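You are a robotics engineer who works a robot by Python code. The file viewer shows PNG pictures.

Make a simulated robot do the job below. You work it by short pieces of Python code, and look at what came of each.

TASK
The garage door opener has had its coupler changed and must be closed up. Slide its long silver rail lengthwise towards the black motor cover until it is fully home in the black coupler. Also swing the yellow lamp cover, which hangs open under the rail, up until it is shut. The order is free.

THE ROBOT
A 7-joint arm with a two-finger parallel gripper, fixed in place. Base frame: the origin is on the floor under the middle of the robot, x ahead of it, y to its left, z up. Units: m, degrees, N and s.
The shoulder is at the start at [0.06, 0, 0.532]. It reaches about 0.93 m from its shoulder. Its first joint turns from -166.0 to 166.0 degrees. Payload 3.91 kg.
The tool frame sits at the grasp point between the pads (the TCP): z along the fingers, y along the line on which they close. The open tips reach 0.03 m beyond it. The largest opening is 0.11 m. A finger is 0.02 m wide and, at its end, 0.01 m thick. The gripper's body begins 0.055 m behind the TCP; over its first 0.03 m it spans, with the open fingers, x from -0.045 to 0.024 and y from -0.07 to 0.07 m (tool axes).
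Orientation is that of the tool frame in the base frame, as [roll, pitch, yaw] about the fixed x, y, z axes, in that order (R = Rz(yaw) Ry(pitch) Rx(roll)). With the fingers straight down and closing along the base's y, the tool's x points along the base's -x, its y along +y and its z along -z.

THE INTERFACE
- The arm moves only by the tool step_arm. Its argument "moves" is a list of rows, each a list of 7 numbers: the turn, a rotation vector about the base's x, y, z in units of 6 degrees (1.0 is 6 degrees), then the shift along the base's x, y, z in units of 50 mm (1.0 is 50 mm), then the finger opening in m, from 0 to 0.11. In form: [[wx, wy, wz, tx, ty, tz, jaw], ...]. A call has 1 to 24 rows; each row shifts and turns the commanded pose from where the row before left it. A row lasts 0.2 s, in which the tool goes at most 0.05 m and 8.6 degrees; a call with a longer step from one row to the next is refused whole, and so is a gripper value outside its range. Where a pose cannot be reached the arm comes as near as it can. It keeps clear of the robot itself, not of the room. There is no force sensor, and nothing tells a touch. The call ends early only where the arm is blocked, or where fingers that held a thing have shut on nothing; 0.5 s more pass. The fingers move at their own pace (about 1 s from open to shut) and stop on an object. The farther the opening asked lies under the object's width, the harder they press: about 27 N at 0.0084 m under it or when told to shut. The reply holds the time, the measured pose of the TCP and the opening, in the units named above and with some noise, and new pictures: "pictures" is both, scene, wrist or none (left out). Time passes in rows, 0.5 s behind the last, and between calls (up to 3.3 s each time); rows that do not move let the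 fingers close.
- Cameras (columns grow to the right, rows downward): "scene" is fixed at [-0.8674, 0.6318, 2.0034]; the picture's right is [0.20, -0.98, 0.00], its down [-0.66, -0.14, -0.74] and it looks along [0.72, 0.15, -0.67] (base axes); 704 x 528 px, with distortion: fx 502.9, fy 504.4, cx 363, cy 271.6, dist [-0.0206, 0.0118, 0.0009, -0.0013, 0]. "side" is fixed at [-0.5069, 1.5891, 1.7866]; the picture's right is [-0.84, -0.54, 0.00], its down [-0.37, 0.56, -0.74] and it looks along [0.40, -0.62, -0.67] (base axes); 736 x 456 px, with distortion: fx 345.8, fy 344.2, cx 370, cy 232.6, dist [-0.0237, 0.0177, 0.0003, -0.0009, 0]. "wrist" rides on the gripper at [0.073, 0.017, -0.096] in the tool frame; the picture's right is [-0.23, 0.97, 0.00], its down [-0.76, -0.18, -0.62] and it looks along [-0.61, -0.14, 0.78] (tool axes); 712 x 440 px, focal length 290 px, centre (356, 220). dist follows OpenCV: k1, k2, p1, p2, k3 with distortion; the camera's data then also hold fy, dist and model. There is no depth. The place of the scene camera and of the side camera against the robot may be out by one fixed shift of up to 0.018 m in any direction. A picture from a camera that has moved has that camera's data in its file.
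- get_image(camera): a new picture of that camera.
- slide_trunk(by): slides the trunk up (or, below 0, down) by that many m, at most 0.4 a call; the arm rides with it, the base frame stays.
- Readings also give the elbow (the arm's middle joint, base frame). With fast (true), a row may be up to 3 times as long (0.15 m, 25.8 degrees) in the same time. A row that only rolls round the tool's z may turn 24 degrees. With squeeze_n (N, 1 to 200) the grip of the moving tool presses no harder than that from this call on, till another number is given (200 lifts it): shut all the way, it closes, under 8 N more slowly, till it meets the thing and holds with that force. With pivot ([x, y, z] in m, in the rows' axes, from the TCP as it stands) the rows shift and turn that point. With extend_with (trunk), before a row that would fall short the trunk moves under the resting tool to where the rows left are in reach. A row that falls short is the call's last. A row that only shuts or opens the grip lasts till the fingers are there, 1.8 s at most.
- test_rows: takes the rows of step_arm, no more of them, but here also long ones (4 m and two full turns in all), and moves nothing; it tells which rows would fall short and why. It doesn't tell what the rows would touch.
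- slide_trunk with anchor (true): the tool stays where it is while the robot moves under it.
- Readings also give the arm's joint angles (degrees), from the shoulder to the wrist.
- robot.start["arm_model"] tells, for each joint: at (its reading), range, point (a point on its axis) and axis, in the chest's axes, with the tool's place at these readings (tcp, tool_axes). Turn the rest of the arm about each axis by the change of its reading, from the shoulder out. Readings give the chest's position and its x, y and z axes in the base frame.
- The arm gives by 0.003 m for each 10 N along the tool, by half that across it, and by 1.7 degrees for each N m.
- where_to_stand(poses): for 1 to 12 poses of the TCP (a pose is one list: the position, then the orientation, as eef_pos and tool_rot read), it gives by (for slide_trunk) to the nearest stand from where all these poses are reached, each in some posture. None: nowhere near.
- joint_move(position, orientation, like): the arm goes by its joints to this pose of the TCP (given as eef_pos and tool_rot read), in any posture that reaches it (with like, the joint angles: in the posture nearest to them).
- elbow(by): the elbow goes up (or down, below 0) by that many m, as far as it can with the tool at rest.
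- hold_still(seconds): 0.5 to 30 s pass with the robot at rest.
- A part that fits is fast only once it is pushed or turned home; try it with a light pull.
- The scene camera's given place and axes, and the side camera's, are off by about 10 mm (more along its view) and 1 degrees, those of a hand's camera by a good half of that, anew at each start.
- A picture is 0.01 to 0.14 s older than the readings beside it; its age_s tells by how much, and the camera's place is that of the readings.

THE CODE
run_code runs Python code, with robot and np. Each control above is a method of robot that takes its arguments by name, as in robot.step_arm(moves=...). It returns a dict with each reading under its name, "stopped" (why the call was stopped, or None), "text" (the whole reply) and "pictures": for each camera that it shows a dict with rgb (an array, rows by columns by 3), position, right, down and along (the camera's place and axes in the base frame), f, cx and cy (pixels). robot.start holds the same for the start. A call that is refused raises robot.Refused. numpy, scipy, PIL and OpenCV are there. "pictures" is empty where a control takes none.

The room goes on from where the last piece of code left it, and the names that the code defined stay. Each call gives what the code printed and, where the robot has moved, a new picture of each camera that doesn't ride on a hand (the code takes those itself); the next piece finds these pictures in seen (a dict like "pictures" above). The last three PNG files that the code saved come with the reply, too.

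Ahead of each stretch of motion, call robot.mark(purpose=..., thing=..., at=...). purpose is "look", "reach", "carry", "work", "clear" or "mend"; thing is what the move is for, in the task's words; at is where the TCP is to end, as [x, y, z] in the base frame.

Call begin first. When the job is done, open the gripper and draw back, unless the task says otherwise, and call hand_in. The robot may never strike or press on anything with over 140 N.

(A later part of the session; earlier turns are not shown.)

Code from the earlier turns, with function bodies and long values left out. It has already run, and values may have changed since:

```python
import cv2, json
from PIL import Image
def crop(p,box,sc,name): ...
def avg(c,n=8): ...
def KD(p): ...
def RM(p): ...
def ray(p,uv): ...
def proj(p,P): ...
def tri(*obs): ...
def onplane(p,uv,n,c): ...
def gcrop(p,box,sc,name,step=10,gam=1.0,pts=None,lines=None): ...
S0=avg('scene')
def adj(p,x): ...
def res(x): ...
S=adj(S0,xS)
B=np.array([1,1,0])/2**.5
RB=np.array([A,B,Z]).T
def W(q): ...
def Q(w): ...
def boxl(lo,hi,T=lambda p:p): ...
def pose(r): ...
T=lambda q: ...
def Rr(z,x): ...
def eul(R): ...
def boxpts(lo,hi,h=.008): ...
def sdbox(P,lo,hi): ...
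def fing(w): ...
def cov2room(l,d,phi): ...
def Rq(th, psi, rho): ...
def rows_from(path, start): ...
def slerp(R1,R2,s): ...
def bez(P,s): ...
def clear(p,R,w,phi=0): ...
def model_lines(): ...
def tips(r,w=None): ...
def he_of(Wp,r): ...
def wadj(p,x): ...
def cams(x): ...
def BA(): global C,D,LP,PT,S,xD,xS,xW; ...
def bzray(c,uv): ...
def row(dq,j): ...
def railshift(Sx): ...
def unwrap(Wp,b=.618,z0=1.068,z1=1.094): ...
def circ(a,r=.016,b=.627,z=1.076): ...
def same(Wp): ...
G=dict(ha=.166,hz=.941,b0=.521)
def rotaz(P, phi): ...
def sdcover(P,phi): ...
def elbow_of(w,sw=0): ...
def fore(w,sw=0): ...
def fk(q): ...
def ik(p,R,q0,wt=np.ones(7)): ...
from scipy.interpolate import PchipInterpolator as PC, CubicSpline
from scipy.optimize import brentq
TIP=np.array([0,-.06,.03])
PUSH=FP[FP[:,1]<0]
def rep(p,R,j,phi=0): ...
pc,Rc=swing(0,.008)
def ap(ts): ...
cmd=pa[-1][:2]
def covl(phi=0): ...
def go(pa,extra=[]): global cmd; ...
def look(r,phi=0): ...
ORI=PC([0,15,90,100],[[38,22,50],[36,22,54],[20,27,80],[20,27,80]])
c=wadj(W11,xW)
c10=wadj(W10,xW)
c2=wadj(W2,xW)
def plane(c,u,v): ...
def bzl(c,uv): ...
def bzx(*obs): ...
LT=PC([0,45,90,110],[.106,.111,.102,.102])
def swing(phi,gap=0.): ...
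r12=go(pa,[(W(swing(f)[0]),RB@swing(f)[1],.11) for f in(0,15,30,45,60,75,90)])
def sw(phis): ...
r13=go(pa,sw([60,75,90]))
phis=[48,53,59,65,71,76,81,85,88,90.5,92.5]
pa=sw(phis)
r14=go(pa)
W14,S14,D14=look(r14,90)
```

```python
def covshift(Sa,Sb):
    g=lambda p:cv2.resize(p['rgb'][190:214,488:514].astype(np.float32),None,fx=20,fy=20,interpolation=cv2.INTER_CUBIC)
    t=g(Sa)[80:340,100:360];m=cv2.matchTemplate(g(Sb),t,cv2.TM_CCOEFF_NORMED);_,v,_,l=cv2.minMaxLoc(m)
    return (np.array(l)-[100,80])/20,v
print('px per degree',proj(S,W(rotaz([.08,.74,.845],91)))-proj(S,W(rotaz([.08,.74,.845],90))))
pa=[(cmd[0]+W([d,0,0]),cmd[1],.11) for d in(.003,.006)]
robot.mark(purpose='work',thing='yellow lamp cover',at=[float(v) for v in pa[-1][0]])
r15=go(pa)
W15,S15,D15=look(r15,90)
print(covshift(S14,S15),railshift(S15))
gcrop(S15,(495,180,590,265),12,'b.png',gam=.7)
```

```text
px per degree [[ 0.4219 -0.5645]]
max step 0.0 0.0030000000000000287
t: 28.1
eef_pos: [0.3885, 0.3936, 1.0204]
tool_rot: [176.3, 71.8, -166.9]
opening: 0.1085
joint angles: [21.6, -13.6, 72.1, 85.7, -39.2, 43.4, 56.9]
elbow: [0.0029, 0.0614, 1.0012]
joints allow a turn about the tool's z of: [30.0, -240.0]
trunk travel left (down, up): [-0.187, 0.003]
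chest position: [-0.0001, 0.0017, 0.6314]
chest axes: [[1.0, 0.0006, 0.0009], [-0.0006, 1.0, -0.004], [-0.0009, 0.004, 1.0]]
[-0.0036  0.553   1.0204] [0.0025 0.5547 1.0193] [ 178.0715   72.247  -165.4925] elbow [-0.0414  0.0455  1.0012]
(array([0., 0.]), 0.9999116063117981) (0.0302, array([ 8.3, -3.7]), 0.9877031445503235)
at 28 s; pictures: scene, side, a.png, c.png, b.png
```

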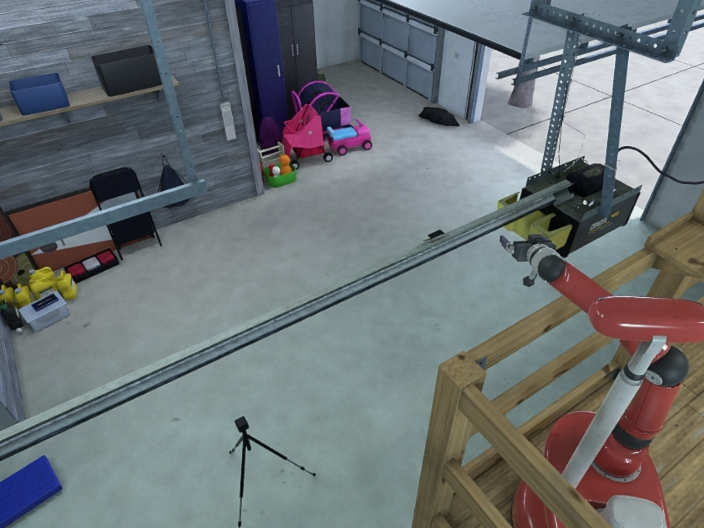

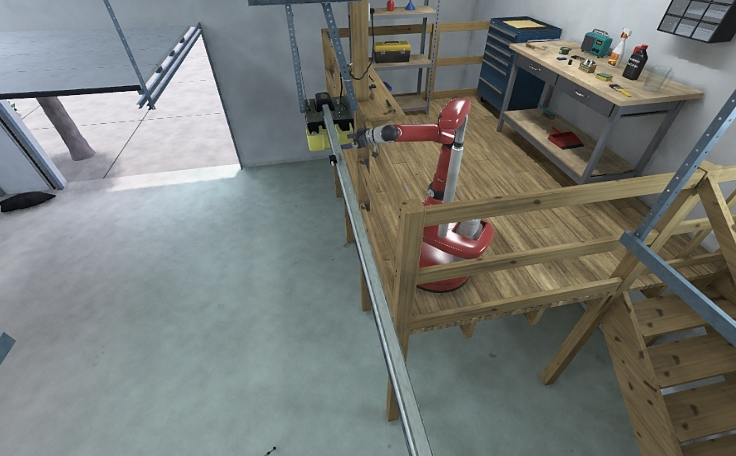

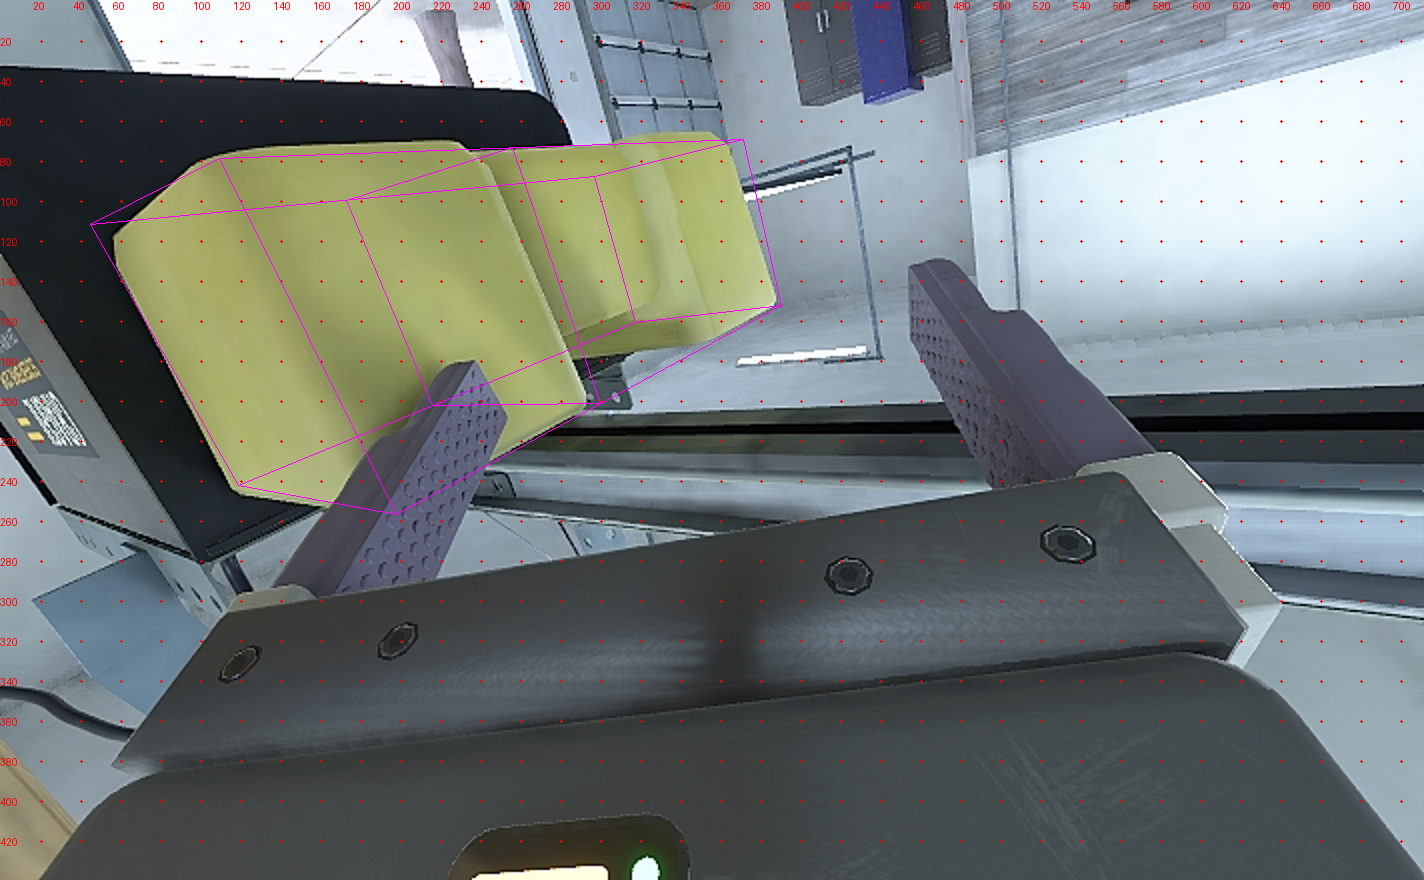

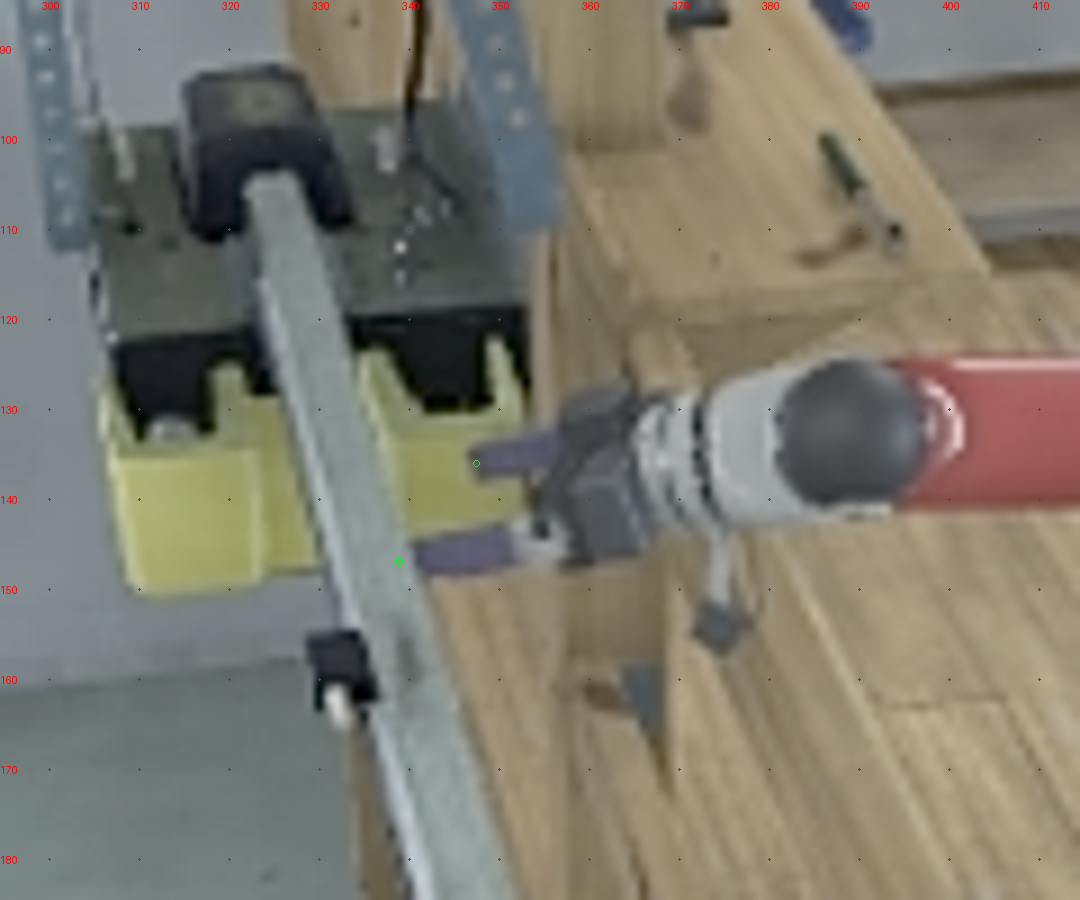

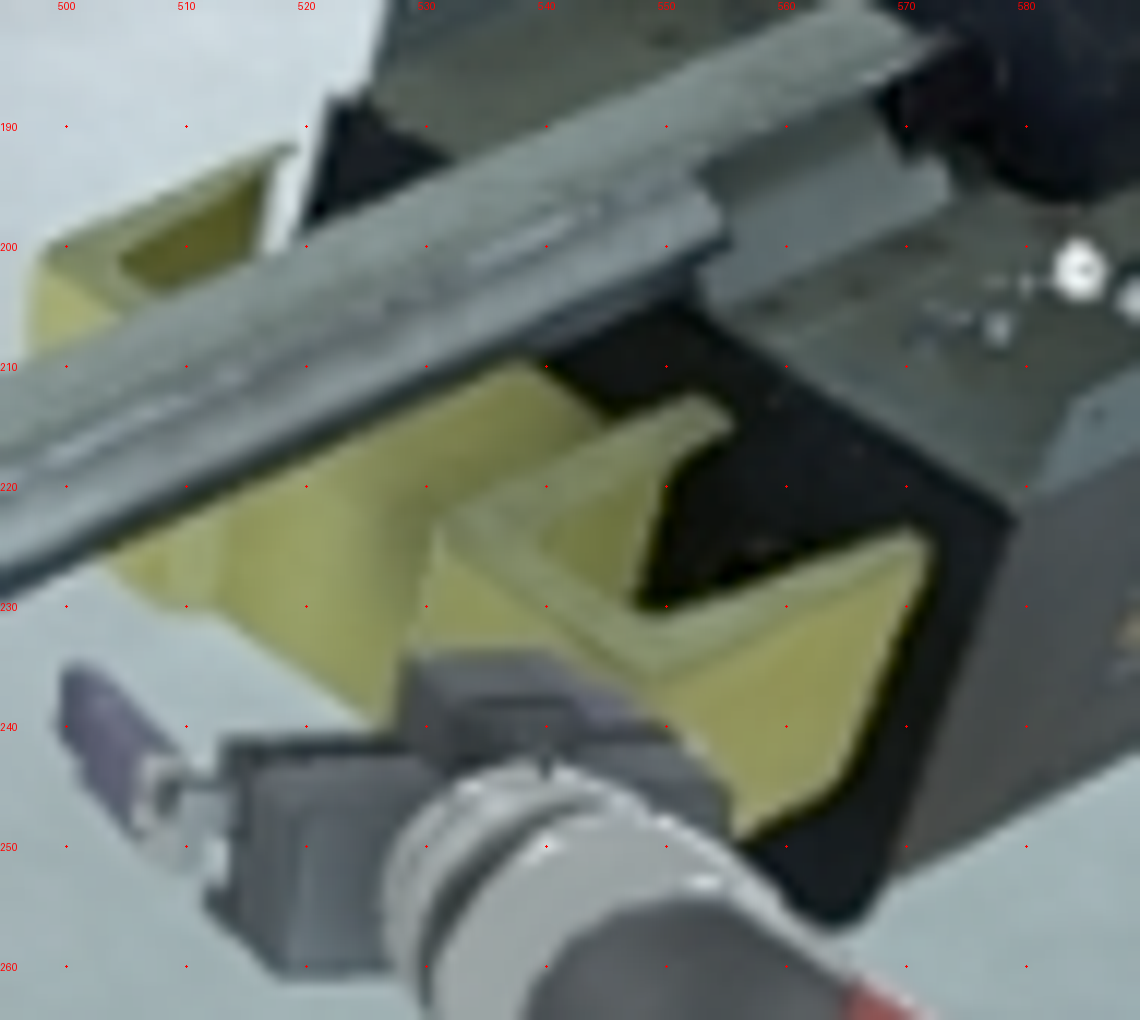

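```python
q0=Q(cmd[0]);qe=np.array([-.015,.435,1.04])
p1=[(cmd[0]+W(d),cmd[1],.11) for d in([-.007,0,0],[-.015,-.002,0],[-.021,-.005,0])]
q1=Q(p1[-1][0])
p2=[(W(bez([q1,[-.028,.51,1.025],qe],s)),RB@Rq(20,27-22*s,80),.11) for s in(.08,.24,.43,.62,.79,.92,1)]
for p,R,j in p1+p2: print(rep(Q(p),RB.T@R,j,90))
robot.mark(purpose='clear',thing='yellow lamp cover',at=[float(v) for v in W(qe)])
r16=go(p1,p2);S16=avg('scene');d,v=covshift(S15,S16);print('cover shift',d,v)
if np.abs(d).max()<.4 and v>.98:
    r17=go(p2);W17,S17,D17=look(r17,90);print(covshift(S15,S17),railshift(S17))
    gcrop(W17,(0,0,712,440),2,'a.png',step=0,gam=.8)
```

```text
[-0.0045  0.5547  1.0193  0.0618  0.551   1.0096  0.0744  0.1023  0.0269  0.0543  0.1028 -0.0024  0.1253]
[-0.0125  0.5527  1.0193  0.0538  0.549   1.0096  0.0733  0.1103  0.0275  0.0617  0.1108  0.0056  0.1255]
[-0.0185  0.5497  1.0193  0.0478  0.546   1.0096  0.0716  0.1163  0.0287  0.0682  0.1168  0.0116  0.1262]
[-0.0198  0.5431  1.0203  0.0464  0.5413  1.0098  0.0689  0.1176  0.0308  0.0709  0.1197  0.0129  0.1304]
[-0.0217  0.5286  1.0226  0.0442  0.5307  1.0107  0.0659  0.1196  0.0352  0.0776  0.1244  0.0149  0.1395]
[-0.0225  0.509   1.0259  0.0429  0.5156  1.0124  0.0682  0.1208  0.0501  0.0882  0.1284  0.0161  0.1513]
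[-0.0216  0.4869  1.0299  0.0428  0.4979  1.0148  0.0737  0.1207  0.0722  0.1023  0.1308  0.0244  0.1646]
[-0.0195  0.4649  1.0341  0.0438  0.4799  1.0176  0.0795  0.121   0.0961  0.1179  0.132   0.039   0.1781]
[-0.0169  0.4468  1.0377  0.0453  0.4647  1.0201  0.0875  0.1226  0.1164  0.1317  0.1348  0.0527  0.1896]
[-0.015   0.435   1.04    0.0465  0.4547  1.0217  0.0943  0.1245  0.1297  0.1409  0.138   0.062   0.1975]
max step 0.0 0.008246211251235291
t: 29.1
eef_pos: [0.3737, 0.4018, 1.0199]
tool_rot: [177.5, 72.0, -165.8]
opening: 0.1102
joint angles: [22.5, -14.8, 74.3, 85.2, -39.3, 45.0, 57.9]
elbow: [-0.0062, 0.0673, 0.9983]
joints allow a turn about the tool's z of: [10.0, -240.0]
trunk travel left (down, up): [-0.187, 0.003]
chest position: [0.0005, 0.0013, 0.6321]
chest axes: [[1.0, -0.0002, 0.0001], [0.0002, 1.0, -0.0028], [-0.0001, 0.0028, 1.0]]
[-0.0199  0.5484  1.0199] [-0.0185  0.5497  1.0193] [ 178.0715   72.247  -165.4925] elbow [-0.052   0.0432  0.9983]
cover shift [-0.1  0.1] 0.9992037415504456
max step 4.180000000000002 0.02249860339860542
t: 30.9
eef_pos: [0.2944, 0.3173, 1.0407]
tool_rot: [158.4, 68.3, -163.0]
opening: 0.1102
joint angles: [-29.3, -26.2, 18.7, 99.5, -4.9, 36.4, 22.3]
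elbow: [-0.0611, -0.054, 0.9827]
joints allow a turn about the tool's z of: [120.0, -230.0]
trunk travel left (down, up): [-0.187, 0.003]
chest position: [-0.0015, 0.0002, 0.6324]
chest axes: [[1.0, 0.0, 0.0006], [0.0, 1.0, -0.0017], [-0.0006, 0.0017, 1.0]]
[-0.0162  0.4325  1.0407] [-0.015  0.435  1.04 ] [ 158.5572   68.5274 -163.2013] elbow [-0.005  -0.0814  0.9827]
(array([-0.05,  0.05]), 0.9992667436599731) (0.0302, array([ 8.3, -3.7]), 0.9877858757972717)
at 31 s; pictures: scene, side, b.png, c.png, a.png
```

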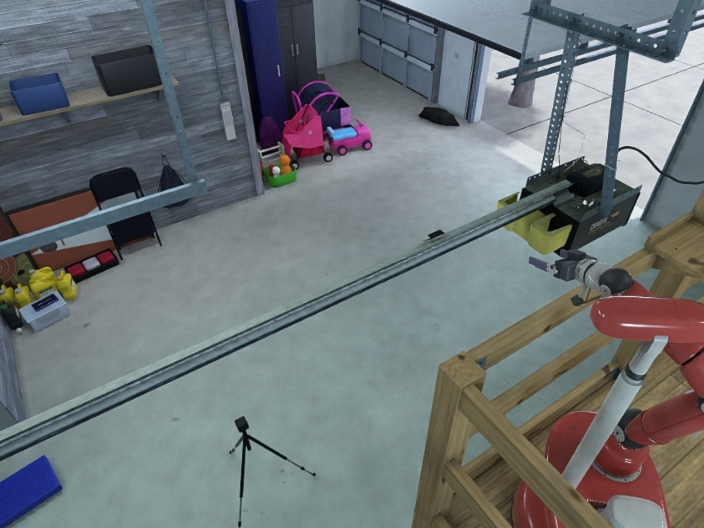

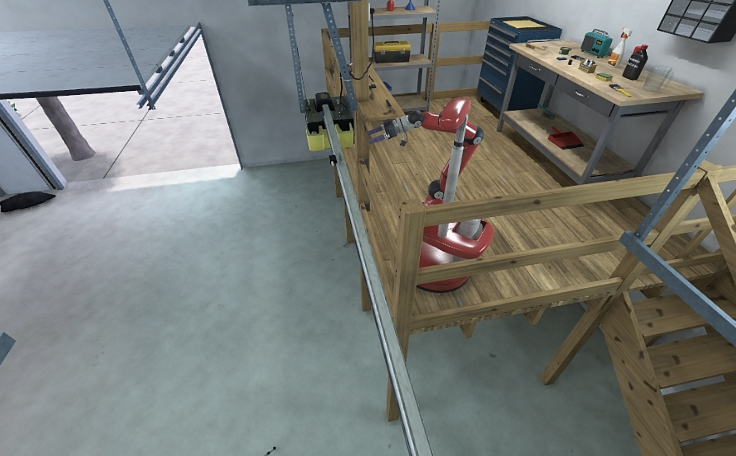

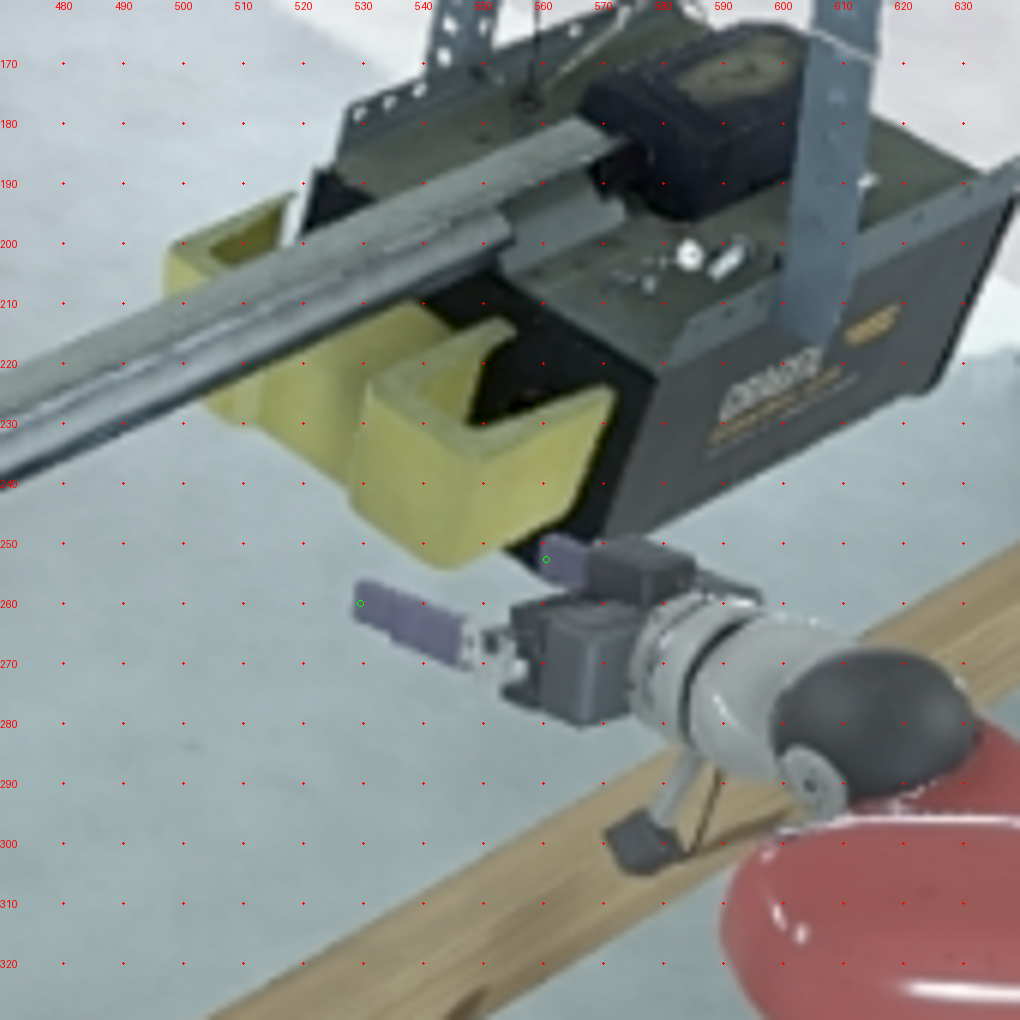

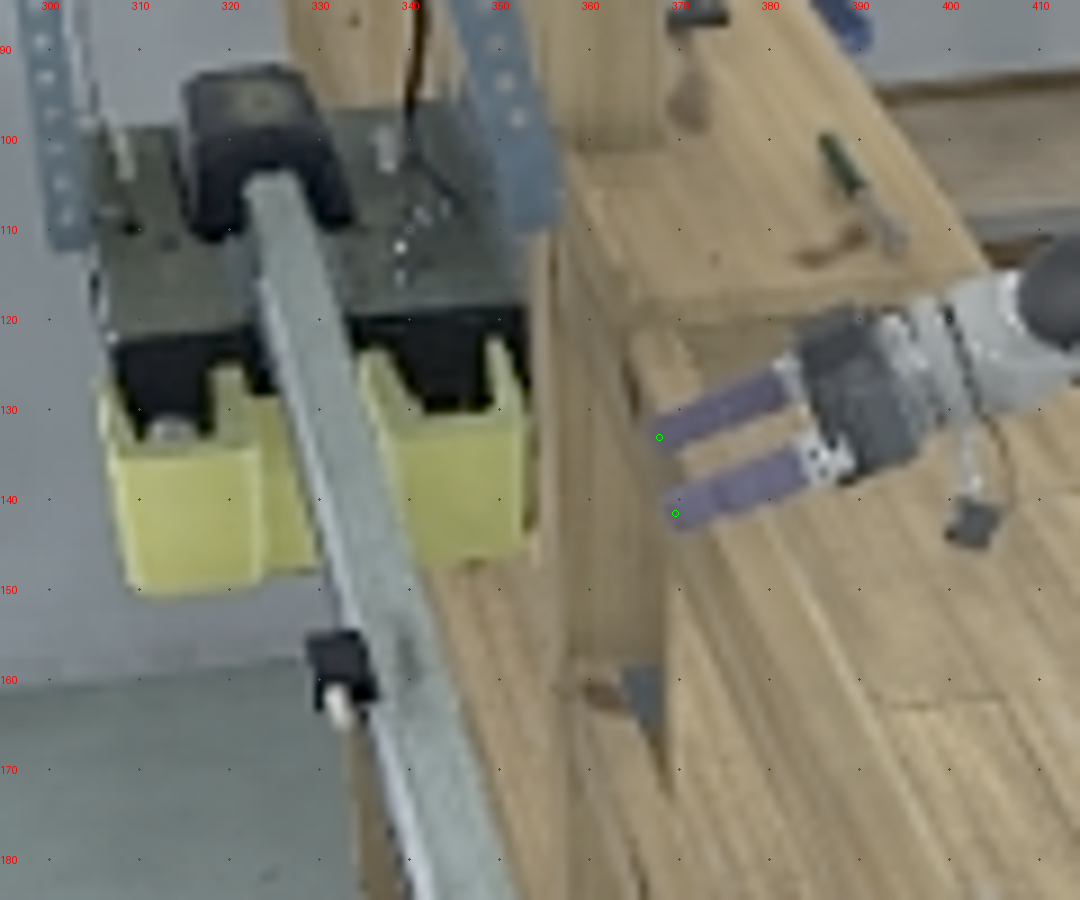

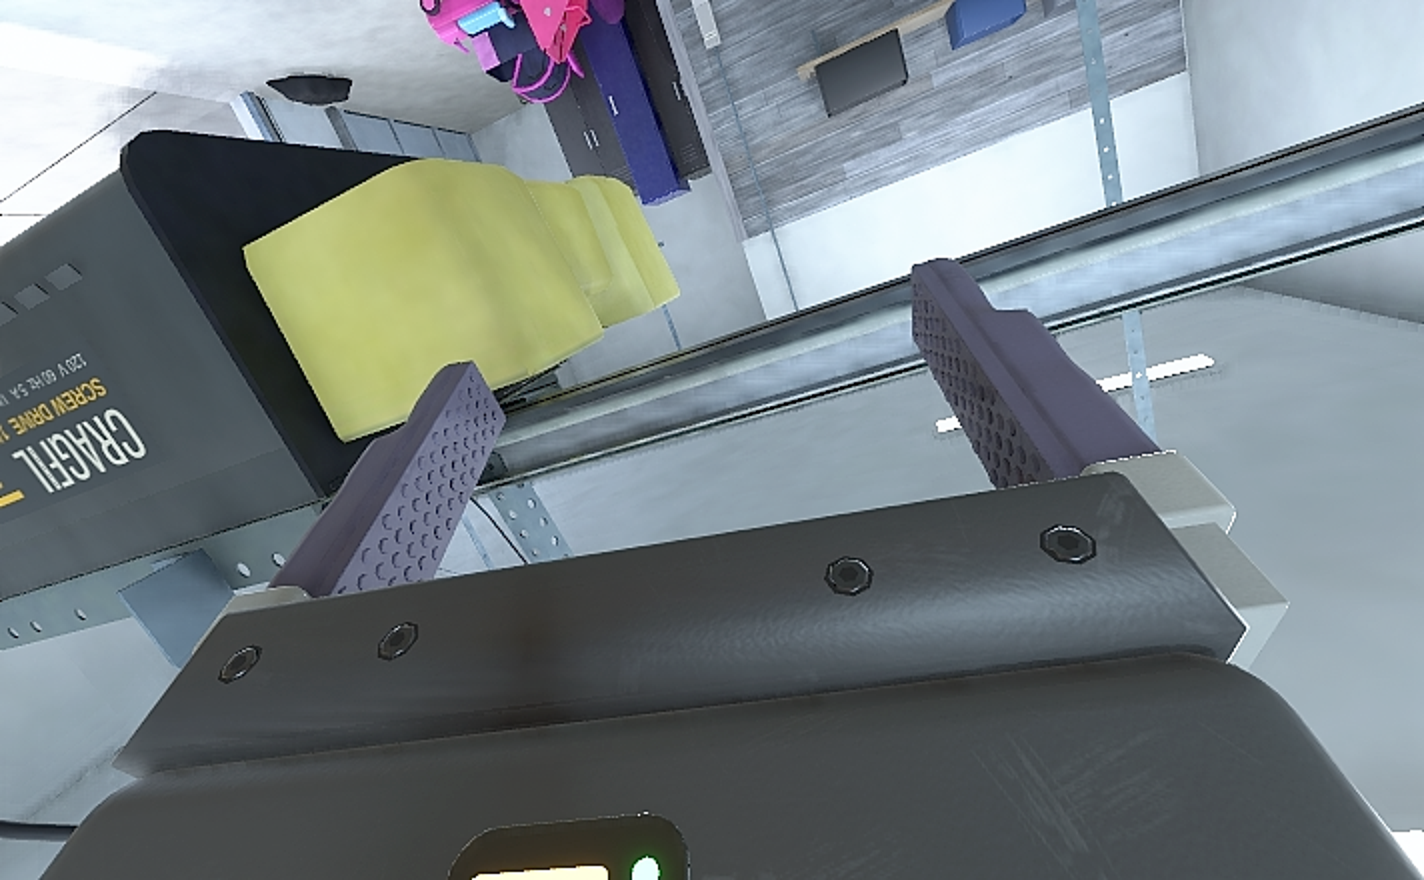

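```python
c=wadj(W17,xW);im=W17['rgb'].astype(float);E=[]
for v in range(140,215,4):
    g=im[v,105:190,1];u0=np.argmax((g>130)&(im[v,105:190,1]-im[v,105:190,2]>30));E.append(Q(onplane(c,(105+u0-.5,v),B,.521)))
E=np.array(E);k=np.polyfit(E[:,2],E[:,0],1);print('rim tilt deg',np.degrees(np.arctan(k[0])),E[0],E[-1])
Image.fromarray(np.clip(np.abs(S17['rgb'].astype(int)-S0['rgb'])*3,0,255).astype(np.uint8)).save('a.png')
```

```text
rim tilt deg 2.40129127560597 [0.1708 0.521  0.9528] [0.1734 0.521  1.0172]
at 31 s; pictures: a.png
```

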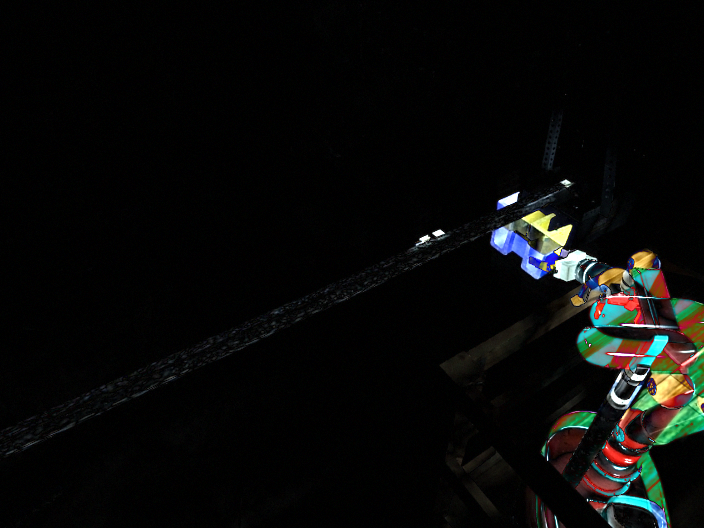

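Request:
hand_in()

```text
Handed in.
```

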